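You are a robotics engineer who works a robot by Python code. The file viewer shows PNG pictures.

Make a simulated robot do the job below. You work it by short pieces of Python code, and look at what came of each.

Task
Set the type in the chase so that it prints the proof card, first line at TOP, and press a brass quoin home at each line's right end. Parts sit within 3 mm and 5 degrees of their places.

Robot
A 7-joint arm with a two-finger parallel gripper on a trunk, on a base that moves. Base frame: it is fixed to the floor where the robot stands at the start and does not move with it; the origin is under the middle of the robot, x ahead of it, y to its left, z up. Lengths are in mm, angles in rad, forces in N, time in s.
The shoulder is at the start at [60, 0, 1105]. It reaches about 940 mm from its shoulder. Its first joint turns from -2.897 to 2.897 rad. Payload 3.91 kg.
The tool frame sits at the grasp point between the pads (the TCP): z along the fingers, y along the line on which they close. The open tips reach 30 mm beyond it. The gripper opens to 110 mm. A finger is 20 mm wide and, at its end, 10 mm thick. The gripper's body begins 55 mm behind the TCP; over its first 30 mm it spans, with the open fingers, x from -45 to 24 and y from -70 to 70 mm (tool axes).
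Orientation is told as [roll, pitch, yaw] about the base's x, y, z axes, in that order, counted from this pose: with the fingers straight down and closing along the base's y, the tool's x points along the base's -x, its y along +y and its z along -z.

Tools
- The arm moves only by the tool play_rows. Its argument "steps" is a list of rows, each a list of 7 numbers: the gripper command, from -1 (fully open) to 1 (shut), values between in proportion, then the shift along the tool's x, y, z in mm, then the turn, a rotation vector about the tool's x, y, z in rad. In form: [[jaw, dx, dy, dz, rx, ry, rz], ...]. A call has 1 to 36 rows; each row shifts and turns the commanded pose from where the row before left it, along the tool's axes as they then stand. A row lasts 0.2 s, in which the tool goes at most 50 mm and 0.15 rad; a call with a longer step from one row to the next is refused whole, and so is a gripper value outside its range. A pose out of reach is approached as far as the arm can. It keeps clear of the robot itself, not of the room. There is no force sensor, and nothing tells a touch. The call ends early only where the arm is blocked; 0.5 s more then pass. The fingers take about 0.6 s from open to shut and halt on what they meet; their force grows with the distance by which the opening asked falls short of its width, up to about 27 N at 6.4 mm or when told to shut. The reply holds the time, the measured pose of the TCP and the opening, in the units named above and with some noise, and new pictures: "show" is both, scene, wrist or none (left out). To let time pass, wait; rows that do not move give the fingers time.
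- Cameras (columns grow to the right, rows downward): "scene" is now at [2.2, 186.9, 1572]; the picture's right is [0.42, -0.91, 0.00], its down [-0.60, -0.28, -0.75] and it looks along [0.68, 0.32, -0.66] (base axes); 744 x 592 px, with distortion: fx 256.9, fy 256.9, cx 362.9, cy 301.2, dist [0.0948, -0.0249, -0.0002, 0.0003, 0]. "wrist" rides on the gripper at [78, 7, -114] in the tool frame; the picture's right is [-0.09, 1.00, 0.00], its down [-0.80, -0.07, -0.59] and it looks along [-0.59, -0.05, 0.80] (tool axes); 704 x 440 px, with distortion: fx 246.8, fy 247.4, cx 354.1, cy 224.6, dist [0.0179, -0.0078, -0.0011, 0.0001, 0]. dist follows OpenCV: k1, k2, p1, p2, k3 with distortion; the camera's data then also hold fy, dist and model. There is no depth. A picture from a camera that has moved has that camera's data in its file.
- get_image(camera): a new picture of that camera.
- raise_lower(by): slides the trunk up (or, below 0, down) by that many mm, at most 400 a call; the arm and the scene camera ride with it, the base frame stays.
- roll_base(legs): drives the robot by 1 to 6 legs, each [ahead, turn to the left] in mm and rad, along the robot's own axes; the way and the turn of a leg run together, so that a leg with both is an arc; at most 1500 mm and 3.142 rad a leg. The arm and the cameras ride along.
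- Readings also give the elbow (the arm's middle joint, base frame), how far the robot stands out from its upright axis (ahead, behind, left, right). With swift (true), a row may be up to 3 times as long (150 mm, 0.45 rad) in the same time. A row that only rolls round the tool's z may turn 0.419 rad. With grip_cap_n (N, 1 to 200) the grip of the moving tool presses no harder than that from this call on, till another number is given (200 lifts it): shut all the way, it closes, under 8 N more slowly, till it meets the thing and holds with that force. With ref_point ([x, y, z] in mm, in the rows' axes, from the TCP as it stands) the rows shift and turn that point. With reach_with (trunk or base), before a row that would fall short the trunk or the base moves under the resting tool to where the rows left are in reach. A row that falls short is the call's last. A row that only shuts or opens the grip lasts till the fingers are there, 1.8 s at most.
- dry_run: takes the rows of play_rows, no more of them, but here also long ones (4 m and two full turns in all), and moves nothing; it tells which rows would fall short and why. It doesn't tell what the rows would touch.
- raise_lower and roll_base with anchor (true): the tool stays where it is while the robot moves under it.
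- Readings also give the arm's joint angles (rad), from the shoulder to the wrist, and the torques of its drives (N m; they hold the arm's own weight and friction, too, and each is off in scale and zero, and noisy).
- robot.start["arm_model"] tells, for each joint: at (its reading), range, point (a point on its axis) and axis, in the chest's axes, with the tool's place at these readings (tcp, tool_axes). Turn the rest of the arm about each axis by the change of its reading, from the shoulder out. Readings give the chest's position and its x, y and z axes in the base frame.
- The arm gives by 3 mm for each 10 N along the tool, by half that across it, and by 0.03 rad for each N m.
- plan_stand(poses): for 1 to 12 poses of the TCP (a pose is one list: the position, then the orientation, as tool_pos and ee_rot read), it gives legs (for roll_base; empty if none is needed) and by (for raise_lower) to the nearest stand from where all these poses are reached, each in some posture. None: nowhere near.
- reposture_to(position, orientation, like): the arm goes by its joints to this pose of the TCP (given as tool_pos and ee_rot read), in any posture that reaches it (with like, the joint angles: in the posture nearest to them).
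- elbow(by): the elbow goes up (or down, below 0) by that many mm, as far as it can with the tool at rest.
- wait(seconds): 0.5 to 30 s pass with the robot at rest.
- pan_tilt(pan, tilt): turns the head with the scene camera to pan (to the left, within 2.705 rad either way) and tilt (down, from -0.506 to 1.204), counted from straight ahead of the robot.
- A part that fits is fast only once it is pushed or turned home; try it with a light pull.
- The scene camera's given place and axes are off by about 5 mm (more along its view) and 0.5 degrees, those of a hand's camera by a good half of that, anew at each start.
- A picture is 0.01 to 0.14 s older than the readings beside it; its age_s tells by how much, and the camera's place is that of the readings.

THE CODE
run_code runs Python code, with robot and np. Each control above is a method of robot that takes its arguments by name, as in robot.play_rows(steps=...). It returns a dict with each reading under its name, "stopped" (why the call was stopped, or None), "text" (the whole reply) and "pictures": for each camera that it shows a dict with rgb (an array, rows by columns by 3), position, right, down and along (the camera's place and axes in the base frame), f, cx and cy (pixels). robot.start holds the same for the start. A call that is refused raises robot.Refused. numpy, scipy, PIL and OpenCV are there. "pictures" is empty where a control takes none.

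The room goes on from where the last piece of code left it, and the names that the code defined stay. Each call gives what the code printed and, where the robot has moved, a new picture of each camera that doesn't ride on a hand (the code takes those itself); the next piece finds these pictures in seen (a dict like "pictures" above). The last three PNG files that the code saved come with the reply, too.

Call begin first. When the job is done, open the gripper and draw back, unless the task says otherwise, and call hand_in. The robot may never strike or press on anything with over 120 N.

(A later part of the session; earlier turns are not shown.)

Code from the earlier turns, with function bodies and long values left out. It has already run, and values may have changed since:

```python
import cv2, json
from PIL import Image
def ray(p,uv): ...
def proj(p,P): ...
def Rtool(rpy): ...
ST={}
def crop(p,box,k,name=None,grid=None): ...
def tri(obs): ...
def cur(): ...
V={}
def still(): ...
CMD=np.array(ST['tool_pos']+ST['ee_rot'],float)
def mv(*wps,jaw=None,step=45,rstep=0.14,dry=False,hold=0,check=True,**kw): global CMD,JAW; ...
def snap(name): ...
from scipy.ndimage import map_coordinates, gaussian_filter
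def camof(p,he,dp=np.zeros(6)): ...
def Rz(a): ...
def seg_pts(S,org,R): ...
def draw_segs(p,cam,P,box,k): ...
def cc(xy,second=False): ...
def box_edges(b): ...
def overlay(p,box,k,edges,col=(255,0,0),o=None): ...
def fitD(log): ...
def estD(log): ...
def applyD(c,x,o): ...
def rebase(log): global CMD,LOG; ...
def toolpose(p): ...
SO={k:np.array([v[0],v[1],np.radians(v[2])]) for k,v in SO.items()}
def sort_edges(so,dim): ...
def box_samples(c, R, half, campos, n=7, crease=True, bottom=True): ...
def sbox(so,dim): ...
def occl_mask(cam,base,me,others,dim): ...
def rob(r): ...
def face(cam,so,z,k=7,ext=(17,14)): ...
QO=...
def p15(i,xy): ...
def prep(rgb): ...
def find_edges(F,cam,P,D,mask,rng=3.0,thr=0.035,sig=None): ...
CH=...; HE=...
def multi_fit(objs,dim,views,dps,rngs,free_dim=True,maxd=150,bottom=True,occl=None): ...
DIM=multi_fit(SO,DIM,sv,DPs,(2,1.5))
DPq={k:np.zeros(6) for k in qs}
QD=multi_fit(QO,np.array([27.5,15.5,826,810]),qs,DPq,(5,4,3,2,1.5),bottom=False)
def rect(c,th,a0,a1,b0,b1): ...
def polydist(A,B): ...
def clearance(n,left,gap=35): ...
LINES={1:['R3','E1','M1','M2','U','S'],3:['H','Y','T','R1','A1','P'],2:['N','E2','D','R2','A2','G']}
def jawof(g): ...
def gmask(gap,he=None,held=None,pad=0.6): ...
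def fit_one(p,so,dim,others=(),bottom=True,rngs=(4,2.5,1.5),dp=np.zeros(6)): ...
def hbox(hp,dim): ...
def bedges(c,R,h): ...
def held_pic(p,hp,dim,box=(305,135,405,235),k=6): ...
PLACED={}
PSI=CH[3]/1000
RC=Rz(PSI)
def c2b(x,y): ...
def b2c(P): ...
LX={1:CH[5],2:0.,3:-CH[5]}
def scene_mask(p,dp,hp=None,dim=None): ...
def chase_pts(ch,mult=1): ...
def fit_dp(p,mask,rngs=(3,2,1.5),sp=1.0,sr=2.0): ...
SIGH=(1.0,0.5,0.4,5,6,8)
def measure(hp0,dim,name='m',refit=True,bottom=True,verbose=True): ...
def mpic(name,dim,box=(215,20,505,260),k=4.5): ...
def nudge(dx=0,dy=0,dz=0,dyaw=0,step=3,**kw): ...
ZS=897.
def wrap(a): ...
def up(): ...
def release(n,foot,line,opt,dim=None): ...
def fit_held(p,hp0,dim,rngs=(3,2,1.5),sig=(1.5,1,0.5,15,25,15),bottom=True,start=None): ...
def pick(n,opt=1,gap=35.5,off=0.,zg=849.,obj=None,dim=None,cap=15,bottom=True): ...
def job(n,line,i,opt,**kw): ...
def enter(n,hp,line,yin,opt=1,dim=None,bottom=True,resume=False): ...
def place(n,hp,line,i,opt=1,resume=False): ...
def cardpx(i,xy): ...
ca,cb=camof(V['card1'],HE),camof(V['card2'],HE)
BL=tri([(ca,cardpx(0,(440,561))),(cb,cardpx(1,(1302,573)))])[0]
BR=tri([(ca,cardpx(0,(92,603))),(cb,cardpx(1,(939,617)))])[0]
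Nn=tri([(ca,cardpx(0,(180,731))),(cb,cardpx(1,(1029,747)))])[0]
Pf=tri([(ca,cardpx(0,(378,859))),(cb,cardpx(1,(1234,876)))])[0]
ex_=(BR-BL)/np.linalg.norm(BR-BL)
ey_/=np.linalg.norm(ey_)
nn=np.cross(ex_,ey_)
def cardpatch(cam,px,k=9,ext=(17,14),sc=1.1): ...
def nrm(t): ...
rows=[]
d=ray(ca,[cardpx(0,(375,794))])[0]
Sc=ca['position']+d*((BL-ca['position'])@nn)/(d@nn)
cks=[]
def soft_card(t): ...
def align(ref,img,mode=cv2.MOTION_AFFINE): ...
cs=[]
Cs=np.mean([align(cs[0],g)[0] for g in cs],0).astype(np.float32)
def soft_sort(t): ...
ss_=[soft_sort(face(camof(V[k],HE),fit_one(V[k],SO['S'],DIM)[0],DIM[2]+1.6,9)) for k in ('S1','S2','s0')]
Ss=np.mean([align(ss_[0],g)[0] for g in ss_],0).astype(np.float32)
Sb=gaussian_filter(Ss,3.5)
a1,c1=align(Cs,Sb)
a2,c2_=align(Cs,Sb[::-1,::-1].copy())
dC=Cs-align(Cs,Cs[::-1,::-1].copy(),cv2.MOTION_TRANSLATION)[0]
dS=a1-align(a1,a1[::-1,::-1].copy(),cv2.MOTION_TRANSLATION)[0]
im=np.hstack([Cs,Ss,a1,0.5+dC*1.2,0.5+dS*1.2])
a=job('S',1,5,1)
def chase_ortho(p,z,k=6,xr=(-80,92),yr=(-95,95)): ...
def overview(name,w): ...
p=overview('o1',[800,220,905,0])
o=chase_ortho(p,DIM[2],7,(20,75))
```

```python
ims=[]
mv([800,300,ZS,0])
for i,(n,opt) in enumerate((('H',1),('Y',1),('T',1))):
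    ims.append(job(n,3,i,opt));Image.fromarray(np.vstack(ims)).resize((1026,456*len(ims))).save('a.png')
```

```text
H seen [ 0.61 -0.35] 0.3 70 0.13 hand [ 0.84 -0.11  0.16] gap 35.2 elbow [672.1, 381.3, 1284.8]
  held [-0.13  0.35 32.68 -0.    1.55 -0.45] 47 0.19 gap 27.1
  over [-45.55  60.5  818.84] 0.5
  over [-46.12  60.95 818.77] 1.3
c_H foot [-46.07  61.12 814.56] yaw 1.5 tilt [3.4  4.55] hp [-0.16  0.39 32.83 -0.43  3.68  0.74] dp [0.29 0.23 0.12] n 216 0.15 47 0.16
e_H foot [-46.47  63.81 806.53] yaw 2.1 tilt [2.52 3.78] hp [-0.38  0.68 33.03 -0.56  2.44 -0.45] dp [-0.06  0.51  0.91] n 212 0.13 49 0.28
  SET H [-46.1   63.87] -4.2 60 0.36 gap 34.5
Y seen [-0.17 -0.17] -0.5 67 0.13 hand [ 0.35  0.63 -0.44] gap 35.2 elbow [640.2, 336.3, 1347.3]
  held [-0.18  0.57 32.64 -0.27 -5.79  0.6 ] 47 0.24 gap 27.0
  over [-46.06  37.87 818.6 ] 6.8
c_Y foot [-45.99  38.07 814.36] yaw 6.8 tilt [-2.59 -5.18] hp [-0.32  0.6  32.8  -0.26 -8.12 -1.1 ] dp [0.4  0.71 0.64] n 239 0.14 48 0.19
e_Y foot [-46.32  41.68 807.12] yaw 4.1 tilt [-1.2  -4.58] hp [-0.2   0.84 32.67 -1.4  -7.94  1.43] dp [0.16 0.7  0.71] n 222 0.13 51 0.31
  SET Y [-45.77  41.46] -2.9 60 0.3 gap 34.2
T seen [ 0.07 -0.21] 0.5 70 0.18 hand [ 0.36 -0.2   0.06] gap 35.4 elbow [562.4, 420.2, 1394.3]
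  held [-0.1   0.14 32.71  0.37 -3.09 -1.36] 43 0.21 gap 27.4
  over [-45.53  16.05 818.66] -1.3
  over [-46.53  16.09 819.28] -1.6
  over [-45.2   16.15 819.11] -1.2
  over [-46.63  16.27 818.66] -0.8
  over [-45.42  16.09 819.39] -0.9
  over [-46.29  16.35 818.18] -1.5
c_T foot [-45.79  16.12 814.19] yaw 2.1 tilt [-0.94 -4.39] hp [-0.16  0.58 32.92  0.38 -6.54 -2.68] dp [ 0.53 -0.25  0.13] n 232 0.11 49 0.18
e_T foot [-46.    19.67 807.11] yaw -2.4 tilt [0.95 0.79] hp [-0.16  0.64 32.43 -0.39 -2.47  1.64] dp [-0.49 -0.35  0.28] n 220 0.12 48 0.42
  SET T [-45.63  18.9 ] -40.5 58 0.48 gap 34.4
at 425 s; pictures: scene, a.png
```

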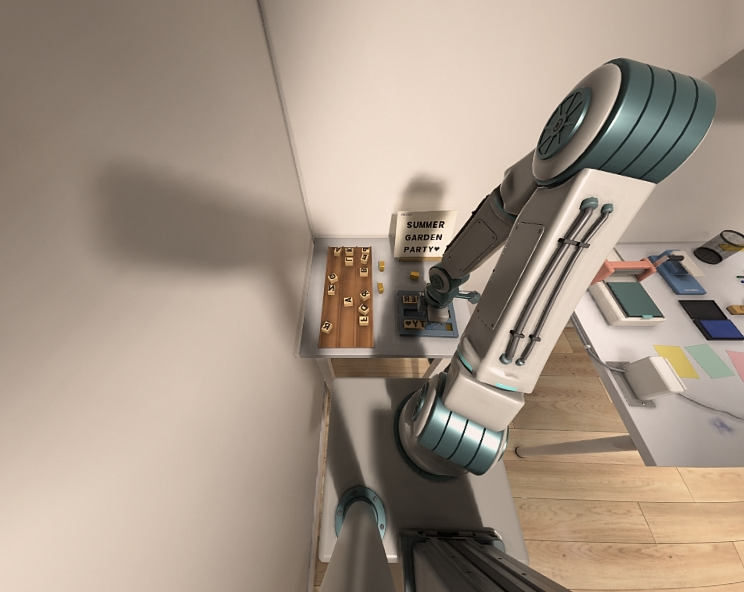

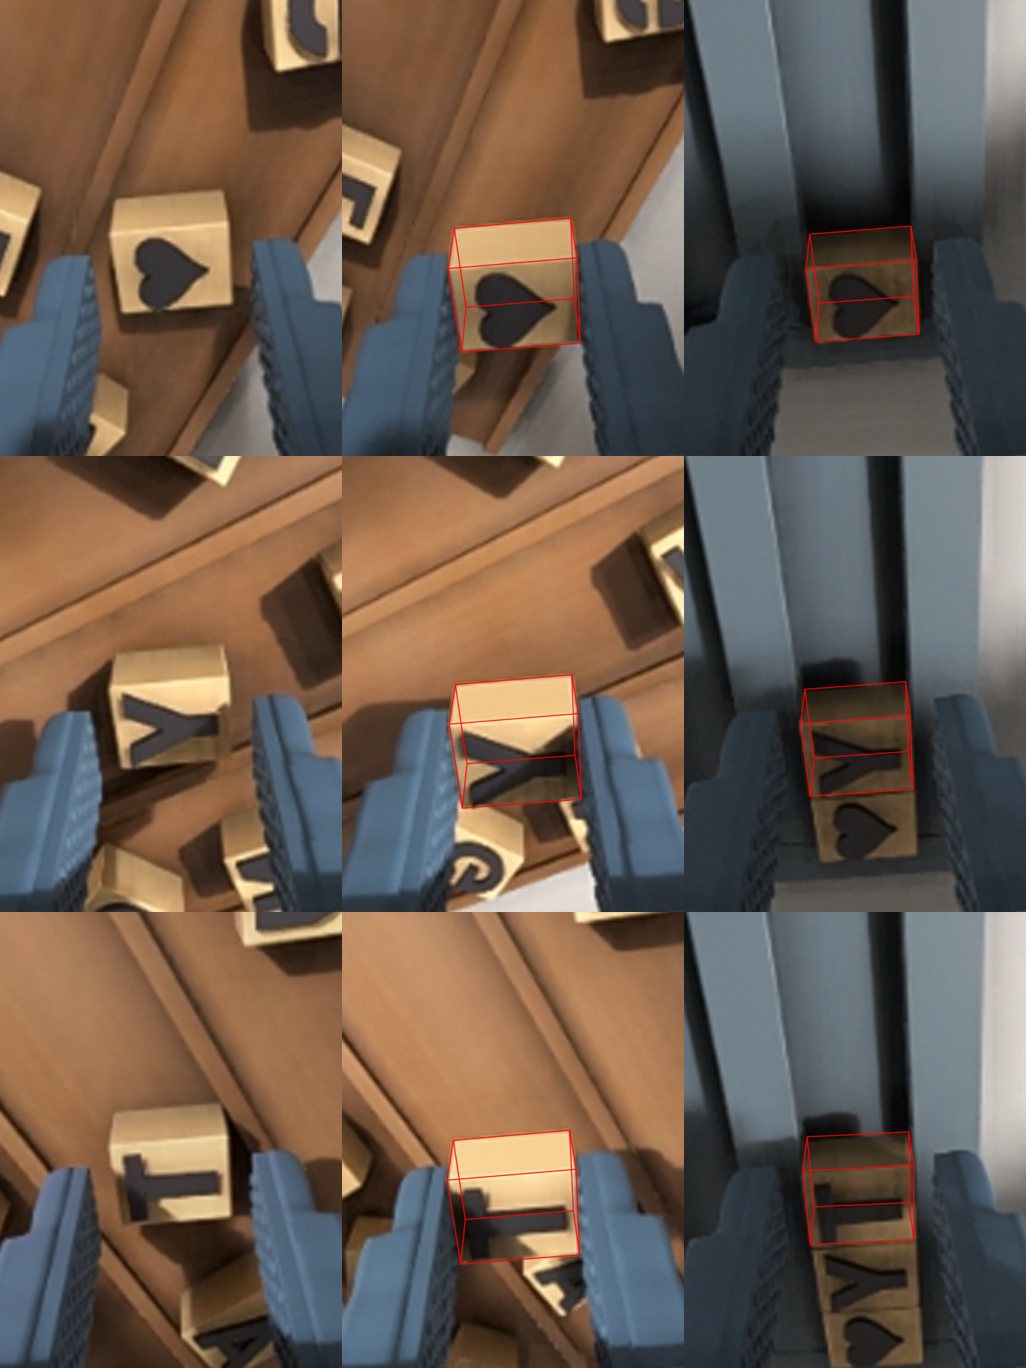

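```python
def enter(n,hp,line,yin,opt=1,dim=None,bottom=True,resume=False):
    dim=DIM if dim is None else dim
    Y=PSI+opt*np.pi/2;xy=c2b(LX[line],yin)-(Rtool([0,0,Y])@hp[:3])[:2];drop=hp[2]+(dim[2]-dim[3])/2
    if not resume:
        mv([xy[0],xy[1],ZS,Y]);mv([xy[0],xy[1],834+drop,Y],step=15)
        foot,yw,h,tl=measure(hp,dim,'a_'+n,bottom=bottom,verbose=False)
        assert abs(foot[0]-LX[line])<3 and abs(foot[1]-yin)<3,foot
        nudge(LX[line]-foot[0],yin-foot[1],-2,-yw*0.6,step=3)
        nudge(0,0,821-foot[2],step=5)
    for i in range(7):
        foot,yw,h,tl=measure(hp,dim,'b_'+n,bottom=bottom,verbose=False);ex=LX[line]-foot[0]
        print('  over',foot,round(yw*1000,1))
        if abs(ex)<0.37+0.03*i and abs(yw)<0.014:break
        nudge(ex*0.45,0,4,-yw*0.5 if abs(yw)>0.008 else 0,step=4);nudge(0,0,-4+np.clip(819-foot[2],-1,1),step=2)
    else: raise RuntimeError('no alignment')
    nudge(ex*0.4,0,814.5-foot[2],step=2)
    foot,yw,h,tl=measure(hp,dim,'c_'+n,bottom=bottom)
    if foot[2]>816 or np.abs(h[:3]-hp[:3]).max()>0.9:
        nudge(0,0,5);raise RuntimeError('did not enter')
    return foot
ims=[]
for i,(n,opt) in enumerate((('R1',1),('A1',-1),('P',-1))):
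    ims.append(job(n,3,i+3,opt));Image.fromarray(np.vstack(ims)).resize((1026,456*len(ims))).save('a.png')
```

```text
R1 seen [ 0.06 -0.67] -0.2 70 0.19 hand [0.31 0.65 0.68] gap 35.1 elbow [570.6, 408.1, 1388.4]
  held [-0.65  0.44 32.57 -0.13 -2.64  0.04] 46 0.2 gap 27.0
  over [-45.93  -6.09 819.71] -0.3
c_R1 foot [-45.86  -6.08 814.53] yaw -1.6 tilt [ 1.87 -6.04] hp [-0.67  0.54 32.67 -0.2  -4.89 -1.51] dp [-0.26  0.41  0.1 ] n 243 0.16 48 0.19
e_R1 foot [-46.09  -2.87 806.41] yaw -2.6 tilt [ 2.27 -3.64] hp [-0.65  0.68 32.42 -0.86 -2.83 -0.73] dp [0.18 0.16 0.1 ] n 243 0.16 49 0.23
  SET R1 [-45.92  -2.89] -42.1 60 0.46 gap 34.2
A1 seen [-0.02  0.13] 0.3 70 0.13 hand [ 0.16 -0.3   0.28] gap 35.2 elbow [598.4, 380.8, 1378.3]
  held [ 0.34  0.23 32.67  0.12  1.81  0.23] 49 0.18 gap 27.1
  over [-45.94 -31.44 819.52] -3.2
c_A1 foot [-45.98 -30.9  814.27] yaw -1.1 tilt [-4.19 -5.94] hp [ 0.58  0.48 32.53  0.47  3.34 -0.36] dp [-0.23  0.43  0.34] n 187 0.17 34 0.54
e_A1 foot [-46.32 -24.25 806.73] yaw 0.4 tilt [-4.24 -4.54] hp [ 0.45  0.23 32.68  0.79  1.8  -2.33] dp [-0.11  0.5   0.2 ] n 170 0.19 12 0.12
  SET A1 [-46.18 -23.97] -45.1 50 0.47 gap 33.9
P seen [-0.23  0.42] -0.6 70 0.16 hand [ 0.08 -1.03  0.52] gap 35.3 elbow [691.3, 341.1, 1266.5]
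  held [-0.16  0.12 32.63  0.07  0.28 -0.68] 47 0.22 gap 27.2
  over [-45.37 -54.21 819.13] -1.0
  over [-45.34 -54.02 818.55] -1.6
  over [-46.03 -54.1  819.22] -1.5
c_P foot [-45.69 -54.06 814.3 ] yaw -0.8 tilt [-0.28 -3.03] hp [ 0.1   0.49 32.86 -0.27  0.08 -0.02] dp [ 0.09 -0.1   0.05] n 181 0.17 42 0.53
e_P foot [-46.34 -46.62 806.33] yaw -0.3 tilt [-1.25 -4.14] hp [ 0.63  0.12 32.71  0.14  0.2  -0.93] dp [-0.4  -0.25 -0.36] n 193 0.18 12 0.13
  SET P [-45.91 -46.06] -45.0 60 0.43 gap 34.1
at 503 s; pictures: scene, a.png
```

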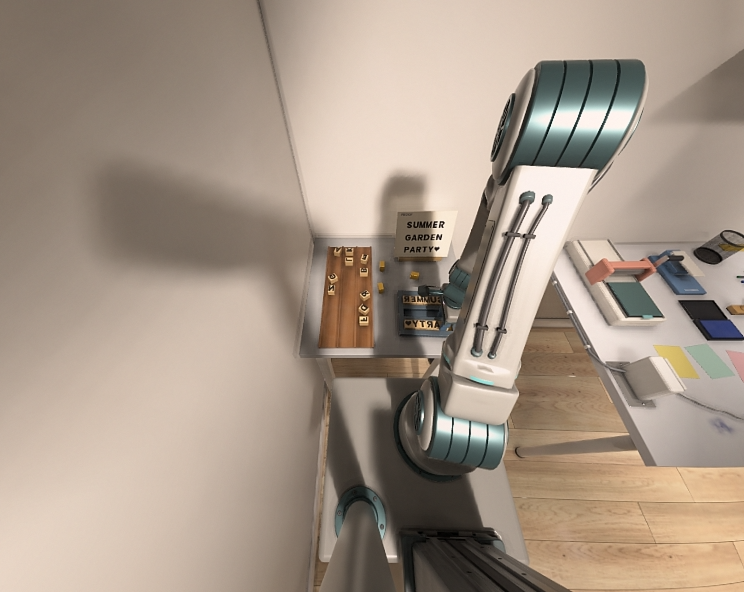

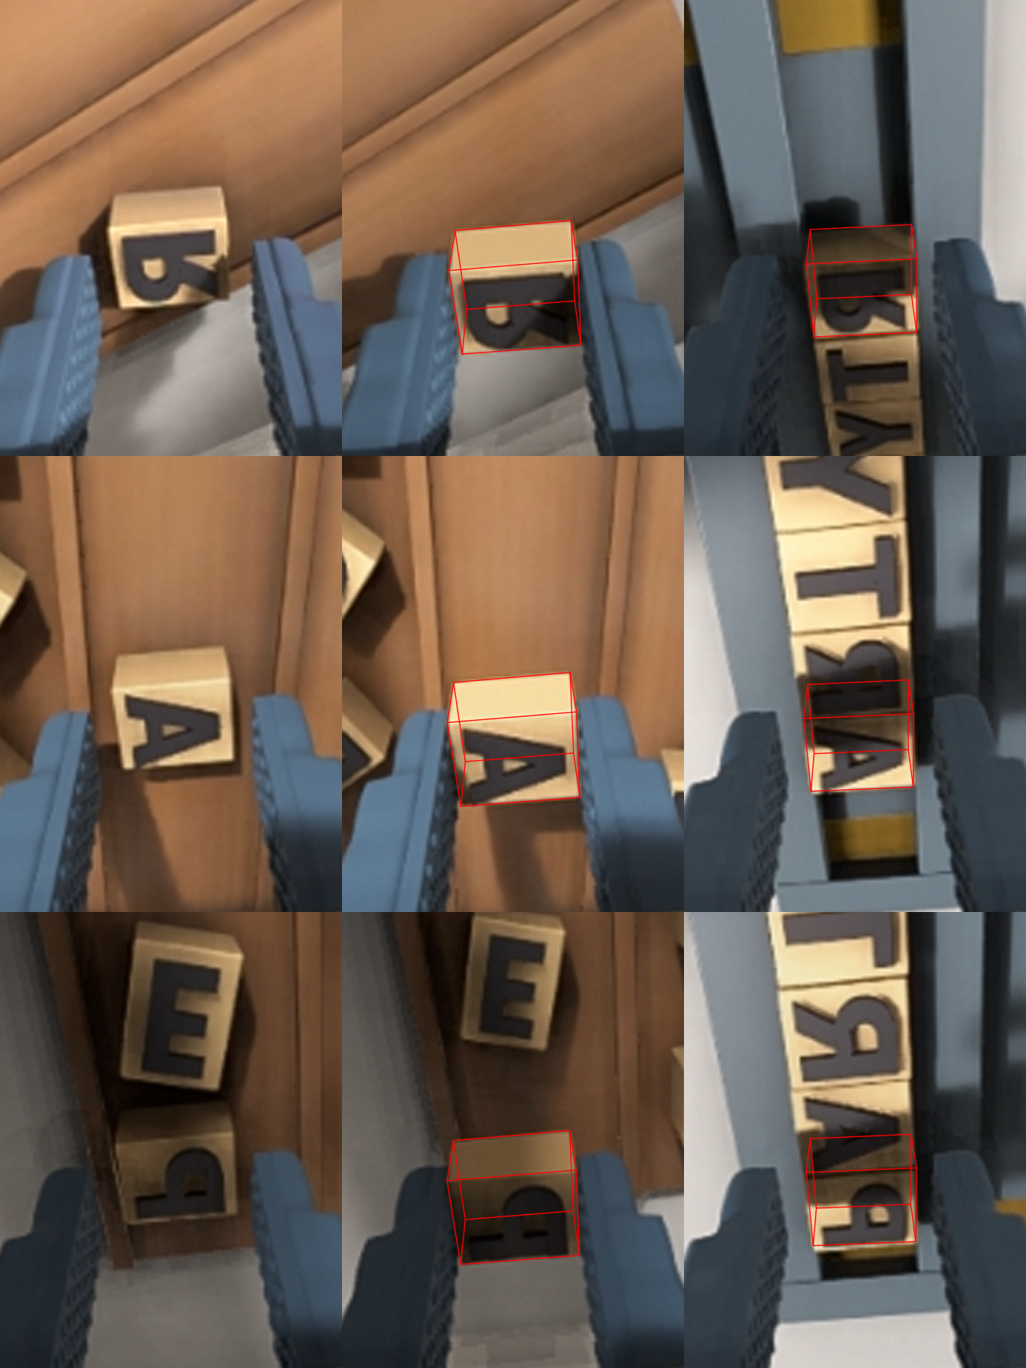

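```python
up();mv([700,220,ZS+10,0])
p=overview('o2',[735,220,925,0])
Image.fromarray(chase_ortho(p,DIM[2],6)).save('b.png')
ims=[]
mv([760,330,ZS,0])
for i,(n,opt) in enumerate((('N',1),('E2',1),('D',1))):
    ims.append(job(n,2,i,opt));Image.fromarray(np.vstack(ims)).resize((1026,456*len(ims))).save('a.png')
```

```text
o2 [-0.44  0.21  0.29  0.25 -0.17  1.66] 262 0.1474984770750254
N seen [0.32 1.38] -2.0 65 0.31 hand [ 0.1  -0.02  0.31] gap 35.1 elbow [650.3, 351.4, 1332.6]
  held [ 1.09  0.53 32.16 -0.22 -0.11  3.14] 51 0.15 gap 27.3
  over [  0.47  60.59 819.97] -4.1
  over [ -0.73  60.79 819.2 ] -4.4
  over [  0.42  60.01 818.83] -4.6
c_N foot [ -0.25  60.19 815.08] yaw -5.4 tilt [1.06 6.72] hp [ 1.24  0.27 31.64 -0.8   5.01  6.03] dp [-0.19  0.11  0.31] n 141 0.15 48 0.21
e_N foot [ -0.77  63.98 807.21] yaw -3.0 tilt [1.94 6.61] hp [ 1.08  0.77 31.87 -1.52  4.07  5.18] dp [0.2  0.45 0.9 ] n 140 0.14 47 0.38
  SET N [-0.17 64.6 ] -31.2 59 0.3 gap 33.9
E2 seen [0.94 0.51] -0.8 68 0.17 hand [-0.12  0.33 -0.04] gap 35.9 elbow [690.4, 283.3, 1281.7]
  held [ 0.44  0.59 32.58 -0.83 -4.8   4.17] 50 0.23 gap 27.4
  over [ -0.05  38.1  819.75] -0.9
c_E2 foot [ -0.04  38.4  814.5 ] yaw -0.6 tilt [0.01 2.69] hp [ 0.32  0.44 32.4  -0.94  0.19  4.15] dp [-0.08  0.24  0.39] n 150 0.16 48 0.13
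e_E2 foot [ -0.25  42.08 806.47] yaw -1.1 tilt [ 0.73 -1.02] hp [ 0.23  0.7  32.64 -1.22 -1.87  5.51] dp [ 0.05 -0.29  0.04] n 145 0.14 50 0.43
  SET E2 [-0.04 41.66] -16.4 60 0.39 gap 34.4
D seen [ 0.49 -0.18] 0.5 70 0.19 hand [-0.35 -0.11 -0.04] gap 35.1 elbow [625.8, 263.0, 1371.0]
  held [-0.49  0.34 32.14 -0.2   1.15  1.22] 35 0.15 gap 27.5
  over [ -0.24  16.55 818.82] 5.8
c_D foot [ -0.1   16.87 814.62] yaw 5.6 tilt [-1.04 -2.83] hp [-0.47  0.55 32.11  0.16 -0.51 -1.73] dp [-0.09 -0.53  0.22] n 170 0.14 46 0.23
e_D foot [ -0.1   18.83 806.83] yaw 4.5 tilt [-0.13 -3.27] hp [-0.44  0.68 32.2   0.02 -2.11 -0.61] dp [-0.23 -1.04  0.51] n 156 0.13 47 0.2
  SET D [ 0.35 20.02] -17.6 60 0.3 gap 34.5
at 581 s; pictures: scene, b.png, a.png
```

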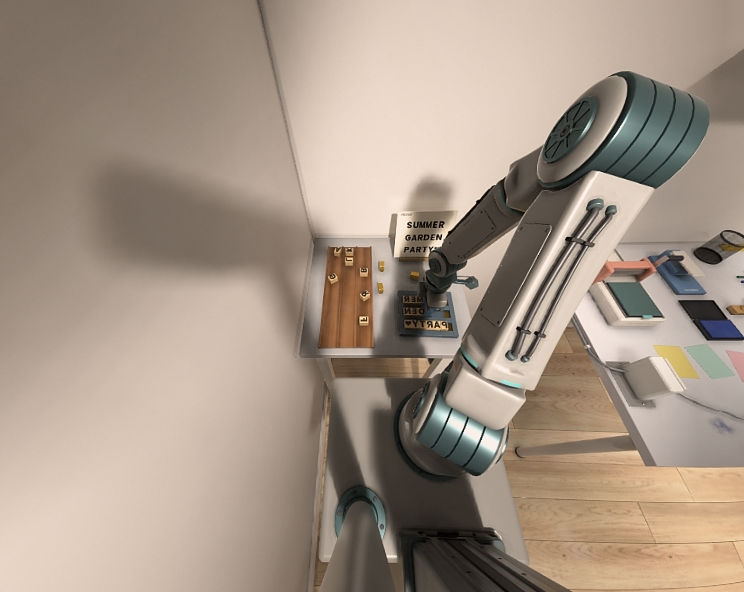

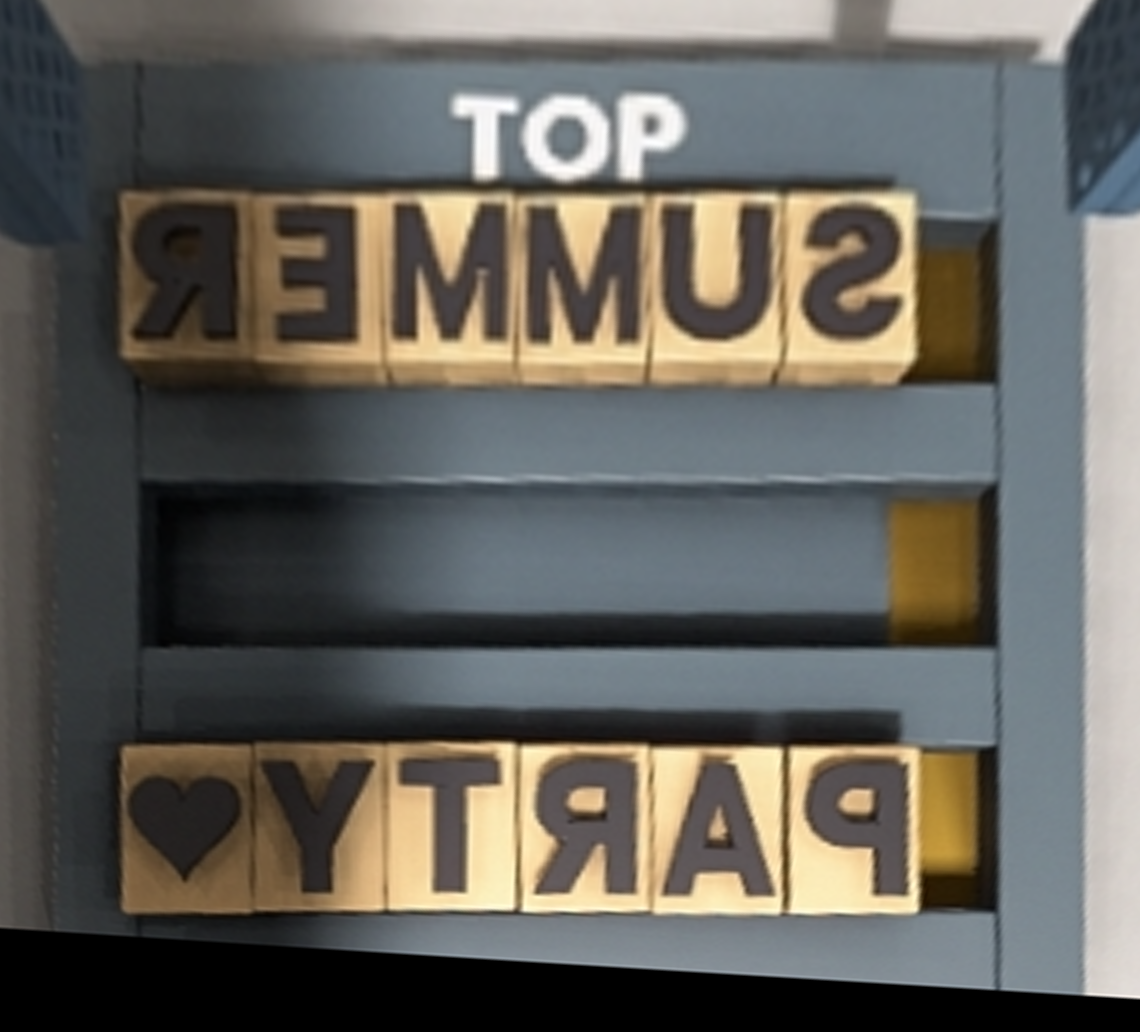

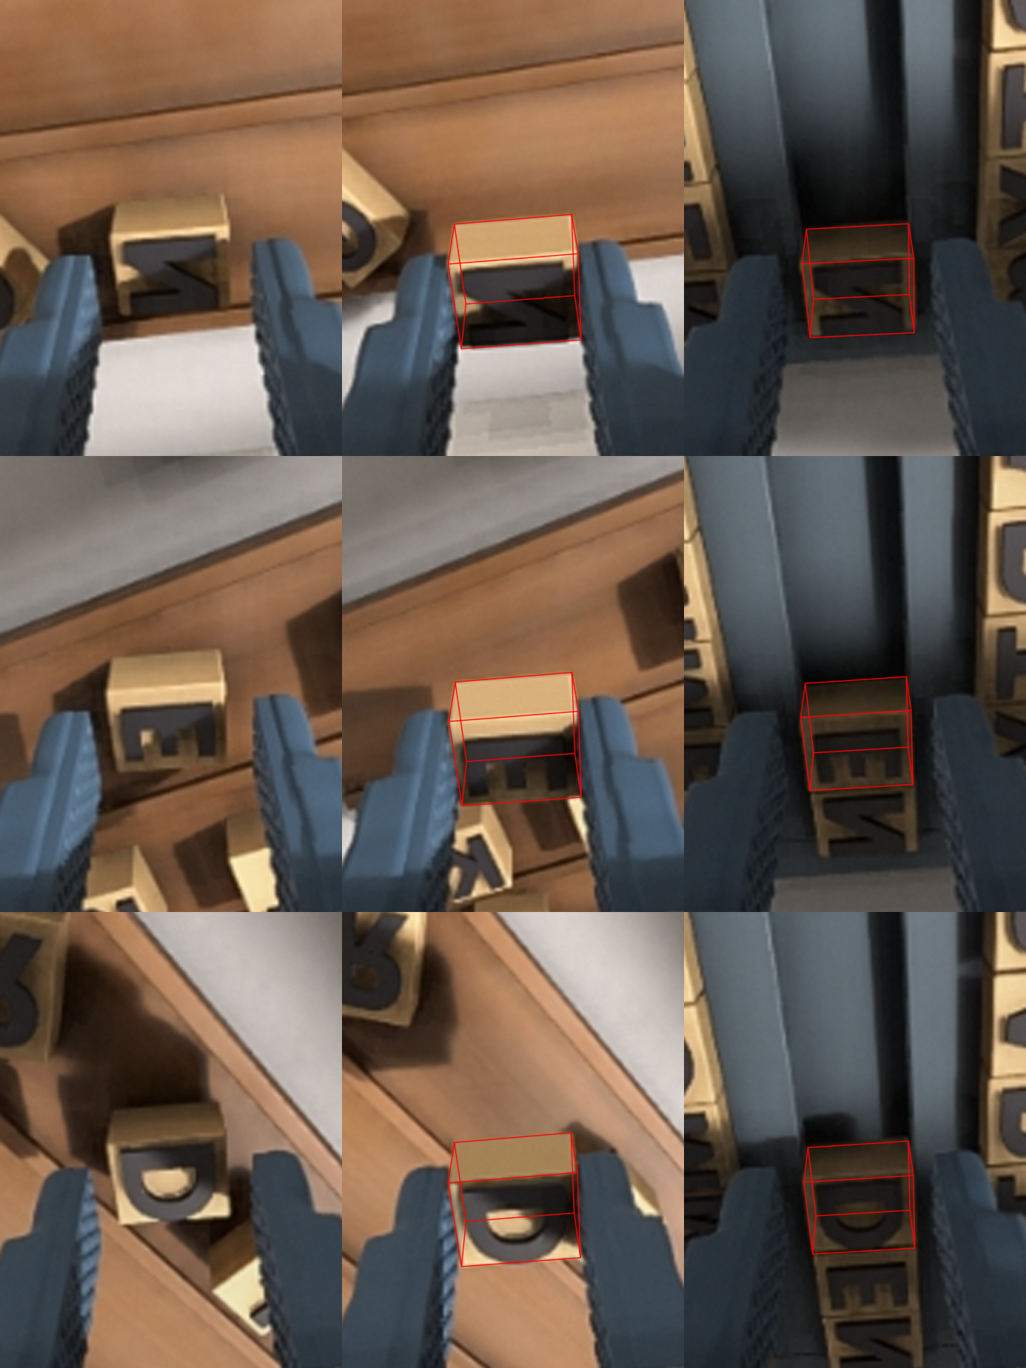

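```python
ims=[]
for i,(n,opt) in enumerate((('R2',1),('A2',-1),('G',1))):
    ims.append(job(n,2,i+3,opt));Image.fromarray(np.vstack(ims)).resize((1026,456*len(ims))).save('a.png')
up();mv([720,220,ZS+10,0])
p=overview('o3',[735,220,925,0])
Image.fromarray(chase_ortho(p,DIM[2],6)).save('b.png')
```

```text
R2 seen [0.86 0.26] -0.7 70 0.19 hand [-0.22  0.08  0.31] gap 35.3 elbow [576.2, 445.8, 1363.4]
  held [ 0.18  0.29 32.33  0.31  2.15 -0.02] 47 0.21 gap 27.1
  over [  0.58  -5.68 819.02] 1.9
  over [  0.43  -5.54 819.5 ] 1.9
  over [ -0.33  -5.38 818.61] 1.9
c_R2 foot [ -0.17  -5.33 814.39] yaw 3.8 tilt [-2.92 -2.71] hp [ 0.19  0.45 32.33  0.82 -0.65 -1.42] dp [0.12 0.05 0.1 ] n 211 0.15 48 0.19
e_R2 foot [ -0.62  -1.98 806.6 ] yaw 1.8 tilt [-1.16 -2.53] hp [ 0.36  0.93 32.37 -0.01 -1.97  0.22] dp [0.03 0.32 0.75] n 202 0.16 51 0.33
  SET R2 [-0.15 -2.82] -54.9 59 0.53 gap 34.3
A2 seen [ 0.62 -0.83] -1.7 68 0.18 hand [-0.87  1.07 -0.28] gap 35.4 elbow [707.2, 353.0, 1222.6]
  held [-0.95  0.46 32.62 -0.    0.21 -0.79] 48 0.21 gap 27.7
  over [  0.16 -33.08 819.56] 2.0
c_A2 foot [  0.37 -32.9  814.51] yaw 0.5 tilt [-1.23 -4.53] hp [-0.93  0.41 32.52  0.67  3.22 -1.61] dp [-0.63 -0.18  0.04] n 109 0.14 38 0.22
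e_A2 foot [ -0.08 -24.48 806.43] yaw 3.2 tilt [-1.05 -1.3 ] hp [-0.89  0.46 32.63  0.92  0.2  -4.31] dp [-0.79  0.02  0.25] n 99 0.17 12 0.22
  SET A2 [  0.03 -24.68] -50.5 53 0.49 gap 34.3
G seen [1.5  0.27] 0.0 70 0.16 hand [-1.42  0.09  0.42] gap 35.4 elbow [649.6, 379.4, 1321.6]
  held [ 0.4   0.36 32.3   0.01  3.35  1.48] 46 0.15 gap 27.3
  over [  0.24 -50.16 819.07] -1.8
c_G foot [  0.06 -50.02 814.19] yaw -1.7 tilt [ 2.51 -1.77] hp [ 0.49  0.49 32.36 -0.89 -1.72  3.29] dp [ 0.15  0.46 -0.01] n 156 0.11 50 0.21
e_G foot [  0.46 -46.18 807.06] yaw -1.9 tilt [1.66 1.47] hp [ 0.52  0.31 32.01 -0.05  0.91  3.67] dp [ 0.39 -0.12  0.3 ] n 158 0.13 49 0.21
  SET G [  0.24 -45.78] 43.8 58 0.25 gap 34.1
o3 [-0.62  0.74  0.54  0.6   0.7   0.65] 165 0.1010657521332493
at 674 s; pictures: scene, a.png, b.png
```

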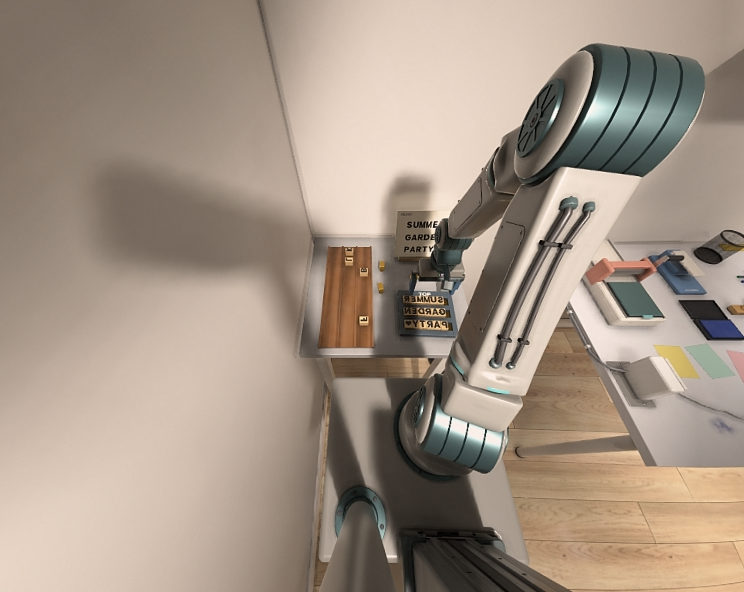

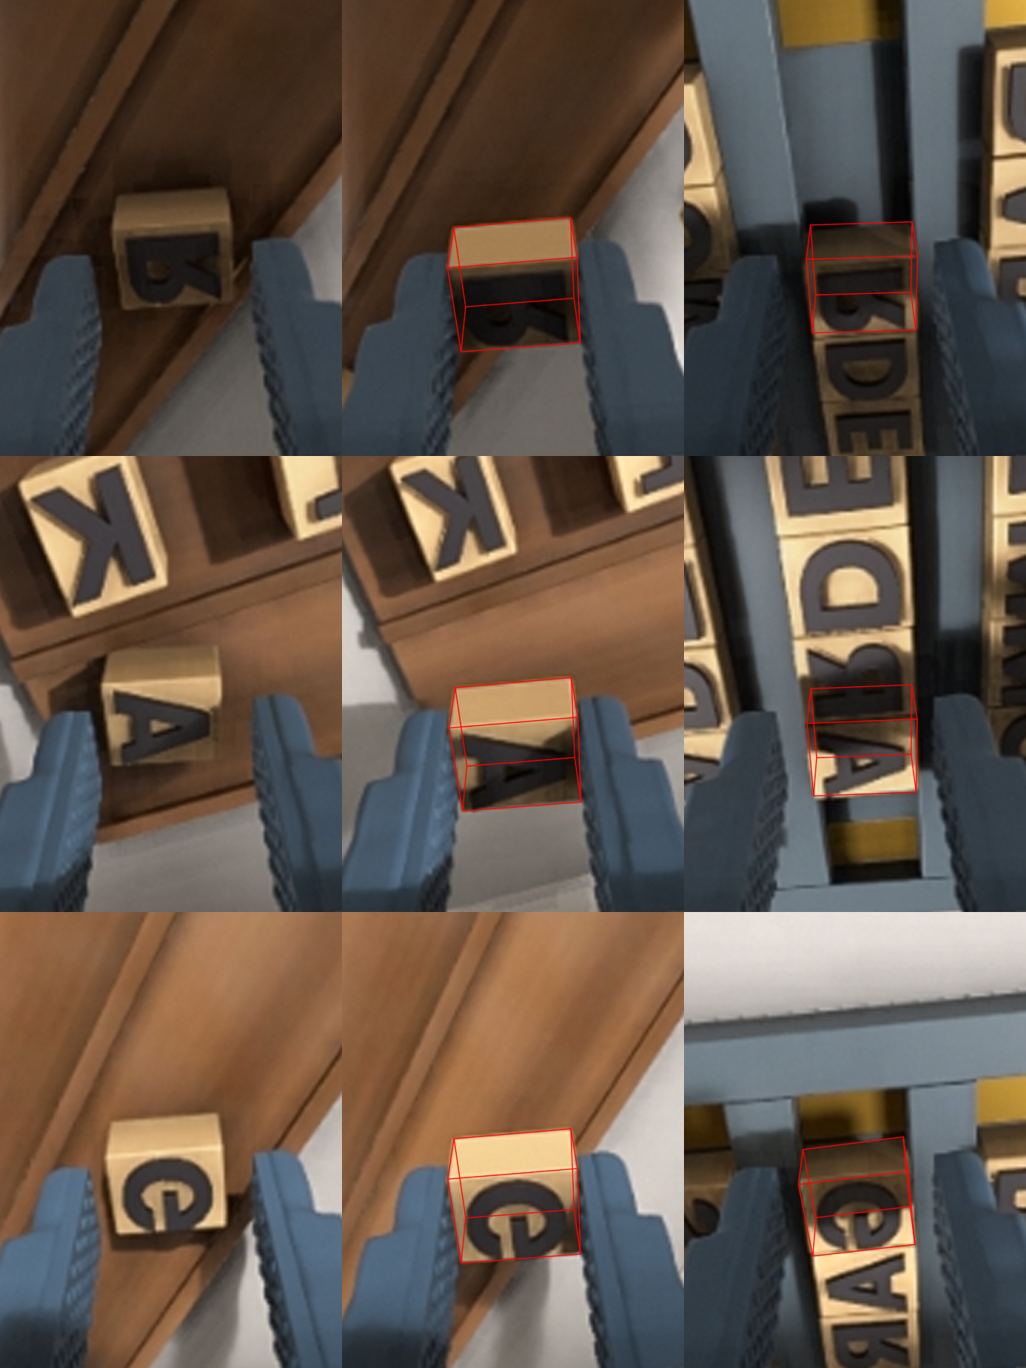

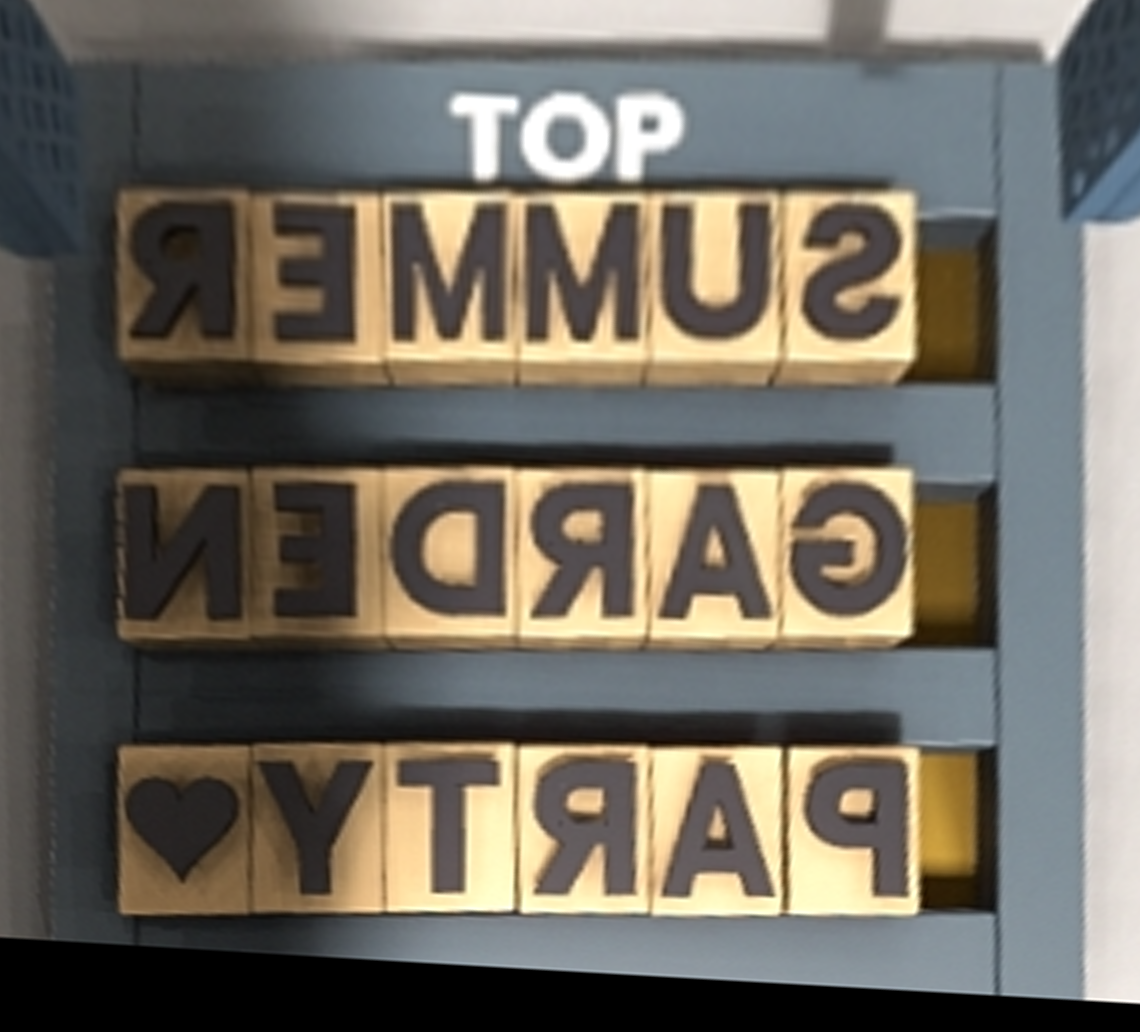

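```python
for l,ns in LINES.items():
    for i,n in enumerate(ns): PLACED[n]=(np.r_[c2b(LX[l],64-22.08*i),PSI],DIM)
mv([760,300,ZS+10,0])
hq=pick('Q1',1,gap=37,zg=846.,obj=QO['Q1'],dim=QD,cap=200,bottom=False)
def prism(so,zt,zs,zb,wt,ws,wb,L=27.7):
    prof=[(-wt/2,zt),(wt/2,zt),(ws/2,zs),(wb/2,zb),(-wb/2,zb),(-ws/2,zs)];E=[]
    f=lambda x,q:np.r_[so[:2],0]+Rz(so[2])@np.array([x,q[0],q[1]])
    for i in range(6):
        E+=[(f(x,prof[i]),f(x,prof[(i+1)%6])) for x in (-L/2,L/2)]+[(f(-L/2,prof[i]),f(L/2,prof[i]))]
    return E
row=[]
for k,n in (('q3','Q3'),('q0','Q2'),('q2','Q2')):
    cam=camof(V[k],HE,DPq[k]);u=proj(cam,np.r_[QO[n][:2],812])[0]
    row.append(overlay(cam,np.array((u[0]-40,u[1]-40,u[0]+40,u[1]+40)),5.7,prism(QO[n],826,806,800,15.8,17.4,10))[:455,:455])
Image.fromarray(np.vstack([np.hstack(row),np.hstack([crop(V['pk_Q1'],(315,130,395,210),5.7)[:455,:455],crop(V['hd_Q1'],(315,140,395,220),5.7)[:455,:455],held_pic(V['hd_Q1'],hq,QD,(315,140,395,220),5.7)[:455,:455]])])).save('a.png')
```

```text
Q1 seen [1.1  0.08] -0.4 58 0.15 hand [-0.6   0.03 -0.17] gap 37.0 elbow [640.7, 235.7, 1351.2]
  held [-0.5   0.5  27.93 -0.43 -0.25  1.96] 22 0.15 gap 27.1
at 683 s; pictures: scene, a.png
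```

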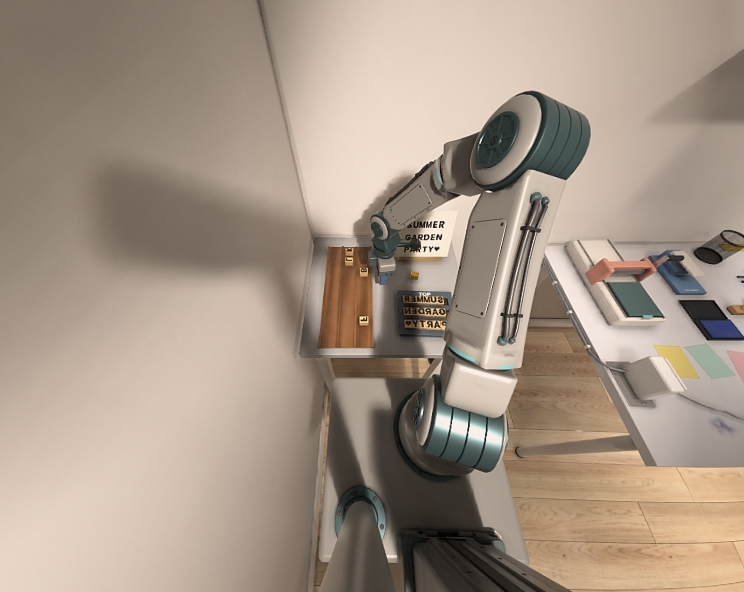

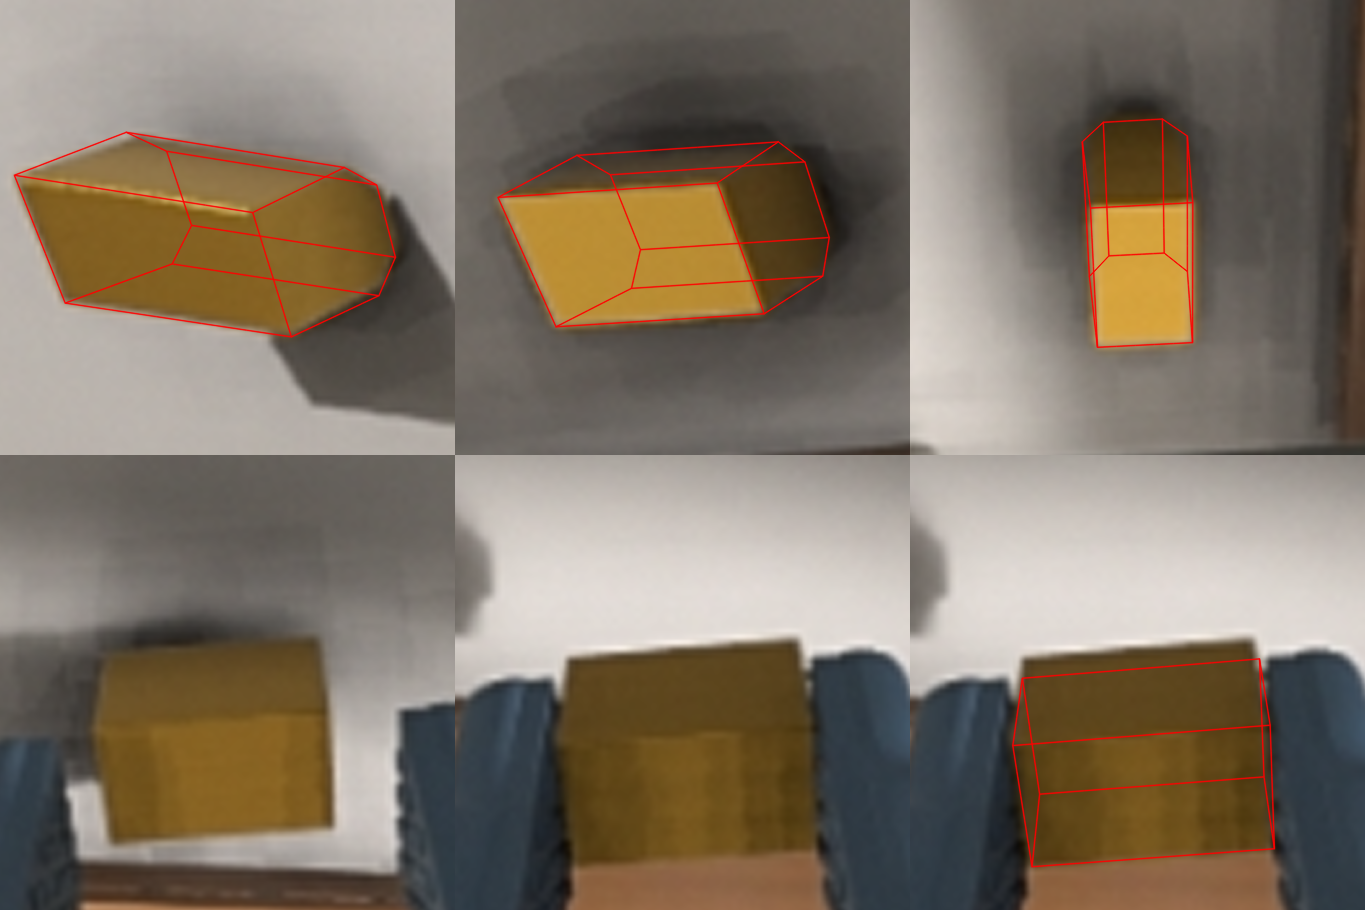

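```python
QD2=np.array([27.7,16.,826,805.]);QY=-66.5
def qheld(n):
    hp0=np.array([0,0.45,846-815.5,0,0,0]);hp,n_,e_=fit_held(V['hd_'+n],hp0,QD2,sig=SIGH);print('  held',hp,n_,e_);return hp
def qmeas(hp,name,**kw):
    f,yw,h,tl=measure(hp,QD2,name,**kw);f=f.copy();f[2]-=5;return f,yw,h,tl
def qenter(n,hp,line):
    Y=PSI+np.pi/2;xy=c2b(LX[line],QY)-(Rtool([0,0,Y])@hp[:3])[:2];drop=hp[2]+10.5+5
    mv([xy[0],xy[1],ZS,Y]);mv([xy[0],xy[1],835+drop,Y],step=15)
    foot,yw,h,tl=qmeas(hp,'a_'+n)
    assert abs(foot[0]-LX[line])<3 and abs(foot[1]-QY)<3,foot
    nudge((LX[line]-foot[0])*0.7,(QY-foot[1])*0.7,-2,-yw*0.6,step=3);nudge(0,0,827-foot[2]+2,step=4)
    for i in range(5):
        foot,yw,h,tl=qmeas(hp,'b_'+n,verbose=False);ex=LX[line]-foot[0];ey=QY-foot[1];print('  over',foot,round(yw*1000,1))
        if abs(ex)<0.45 and abs(ey)<0.5 and abs(yw)<0.014:break
        nudge(ex*0.45,ey*0.6,4,-yw*0.5 if abs(yw)>0.008 else 0,step=4);nudge(0,0,-4,step=2)
    nudge(0,0,819-foot[2],step=2)
    for i in range(7):
        foot,yw,h,tl=qmeas(hp,'b_'+n,verbose=False);ex=LX[line]-foot[0];ey=QY-foot[1];print('  low',foot,round(yw*1000,1))
        if abs(ex)<0.37+0.03*i and abs(yw)<0.014:break
        nudge(ex*0.45,0,3,-yw*0.5 if abs(yw)>0.008 else 0,step=3);nudge(0,0,-3+np.clip(819-foot[2],-1,1),step=2)
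    else: raise RuntimeError('no alignment')
    nudge(ex*0.4,0,814.5-foot[2],step=2)
    foot,yw,h,tl=qmeas(hp,'c_'+n);print('  true foot z',foot[2],'torques',ST['joint torques'])
    return foot
hq=qheld('Q1');foot=qenter('Q1',hq,1)
Image.fromarray(np.hstack([mpic(k,QD2,(295,100,415,240),5.5) for k in ('b_Q1','c_Q1')])).save('a.png')
```

```text
held [-0.37  0.51 30.47 -0.16  1.84  2.47] 37 0.19022223592077608
a_Q1 foot [ 46.23 -67.28 839.66] yaw 0.0 tilt [-1.33  5.39] hp [-0.16  0.16 30.36 -0.3   6.54  3.3 ] dp [ 0.11 -0.44 -0.22] n 134 0.13 40 0.21
  over [ 46.15 -65.82 827.24] -0.4
  over [ 46.35 -65.81 826.95] -1.2
  over [ 45.81 -67.1  826.52] -2.3
  over [ 45.98 -66.1  827.08] -1.2
  low [ 45.78 -66.92 818.79] 1.3
c_Q1 foot [ 46.09 -66.33 819.93] yaw -0.4 tilt [-2.19  3.75] hp [-0.45  0.2  30.41  0.15  5.13  2.75] dp [ 0.25 -0.33  0.11] n 117 0.13 41 0.26
  true foot z 814.9299595053768 torques [-1.11, -18.37, 2.35, -3.14, 0.08, -0.01, 0.03]
at 697 s; pictures: scene, a.png
```

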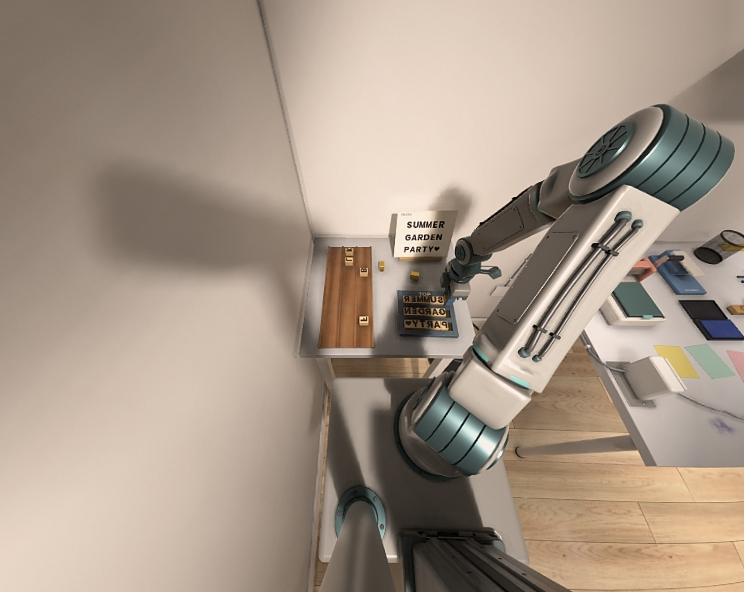

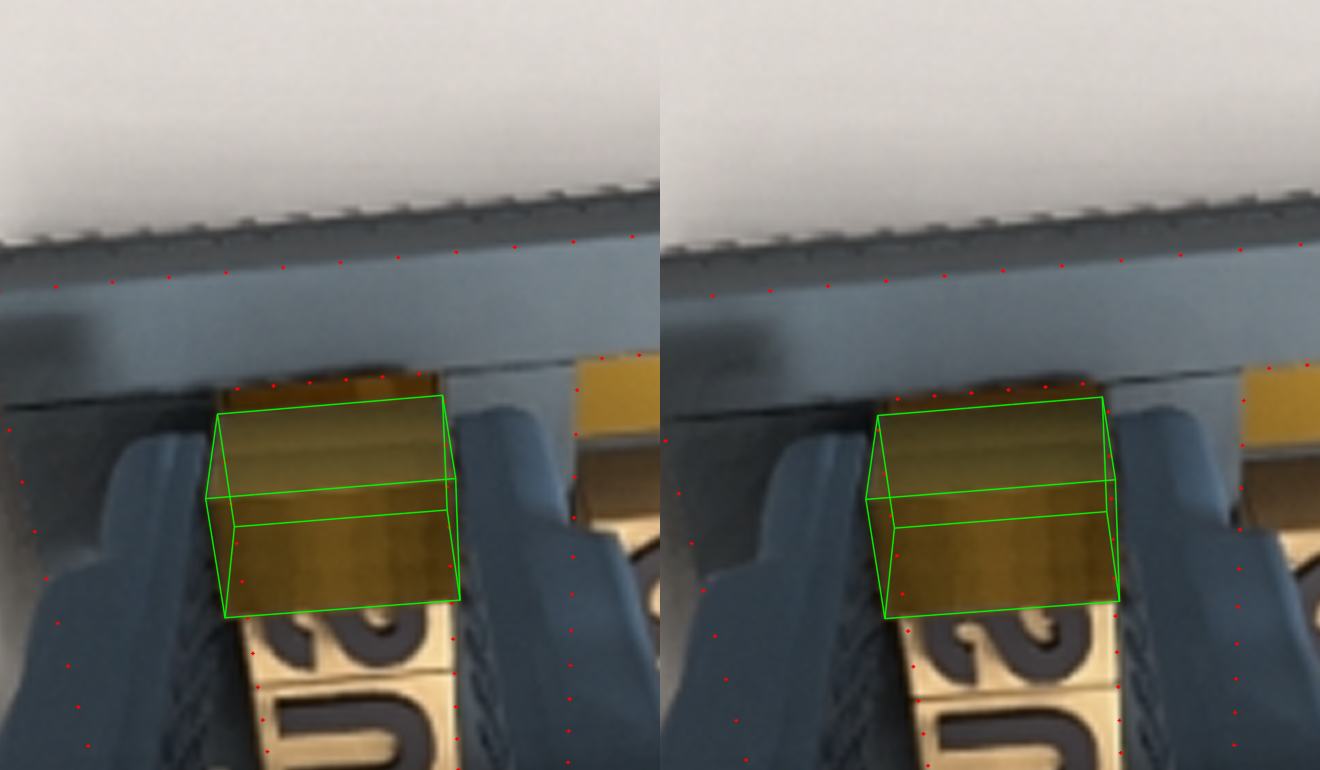

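```python
def qpress(n,hp,foot,maxlag=5.,stepz=1.5,nmax=16):
    z0=CMD[2];f0=foot[2]
    for i in range(nmax):
        nudge(0,0,-stepz,step=1.5);f,yw,h,tl=qmeas(hp,'p_%s_%d'%(n,i),verbose=False)
        lag=f[2]-(f0+CMD[2]-z0);print('cmd foot %.1f'%(f0+CMD[2]-z0),f,'lag %.1f'%lag,'hp',h[:3],'tq',ST['joint torques'][1],ST['joint torques'][3],'gap',ST['finger_gap'])
        if lag>maxlag:break
    return f,i
f,i=qpress('Q1',hq,foot,4.)
Image.fromarray(mpic('p_Q1_%d'%i,QD2,(275,100,435,240),6)).save('a.png')
```

```text
cmd foot 813.4 [ 46.21 -66.21 813.24] lag -0.2 hp [-0.44  0.22 30.4 ] tq -18.16 -2.92 gap 27.1
cmd foot 811.9 [ 46.24 -66.27 813.08] lag 1.2 hp [-0.44  0.19 30.39] tq -16.8 -2.6 gap 27.1
cmd foot 810.4 [ 46.23 -66.22 812.89] lag 2.5 hp [-0.45  0.18 30.39] tq -15.83 -2.31 gap 27.1
cmd foot 808.9 [ 46.26 -66.13 812.56] lag 3.6 hp [-0.49  0.19 30.43] tq -13.79 -1.75 gap 27.1
cmd foot 807.4 [ 46.22 -66.05 812.28] lag 4.9 hp [-0.54  0.15 30.47] tq -12.47 -0.77 gap 27.1
at 702 s; pictures: scene, a.png
```

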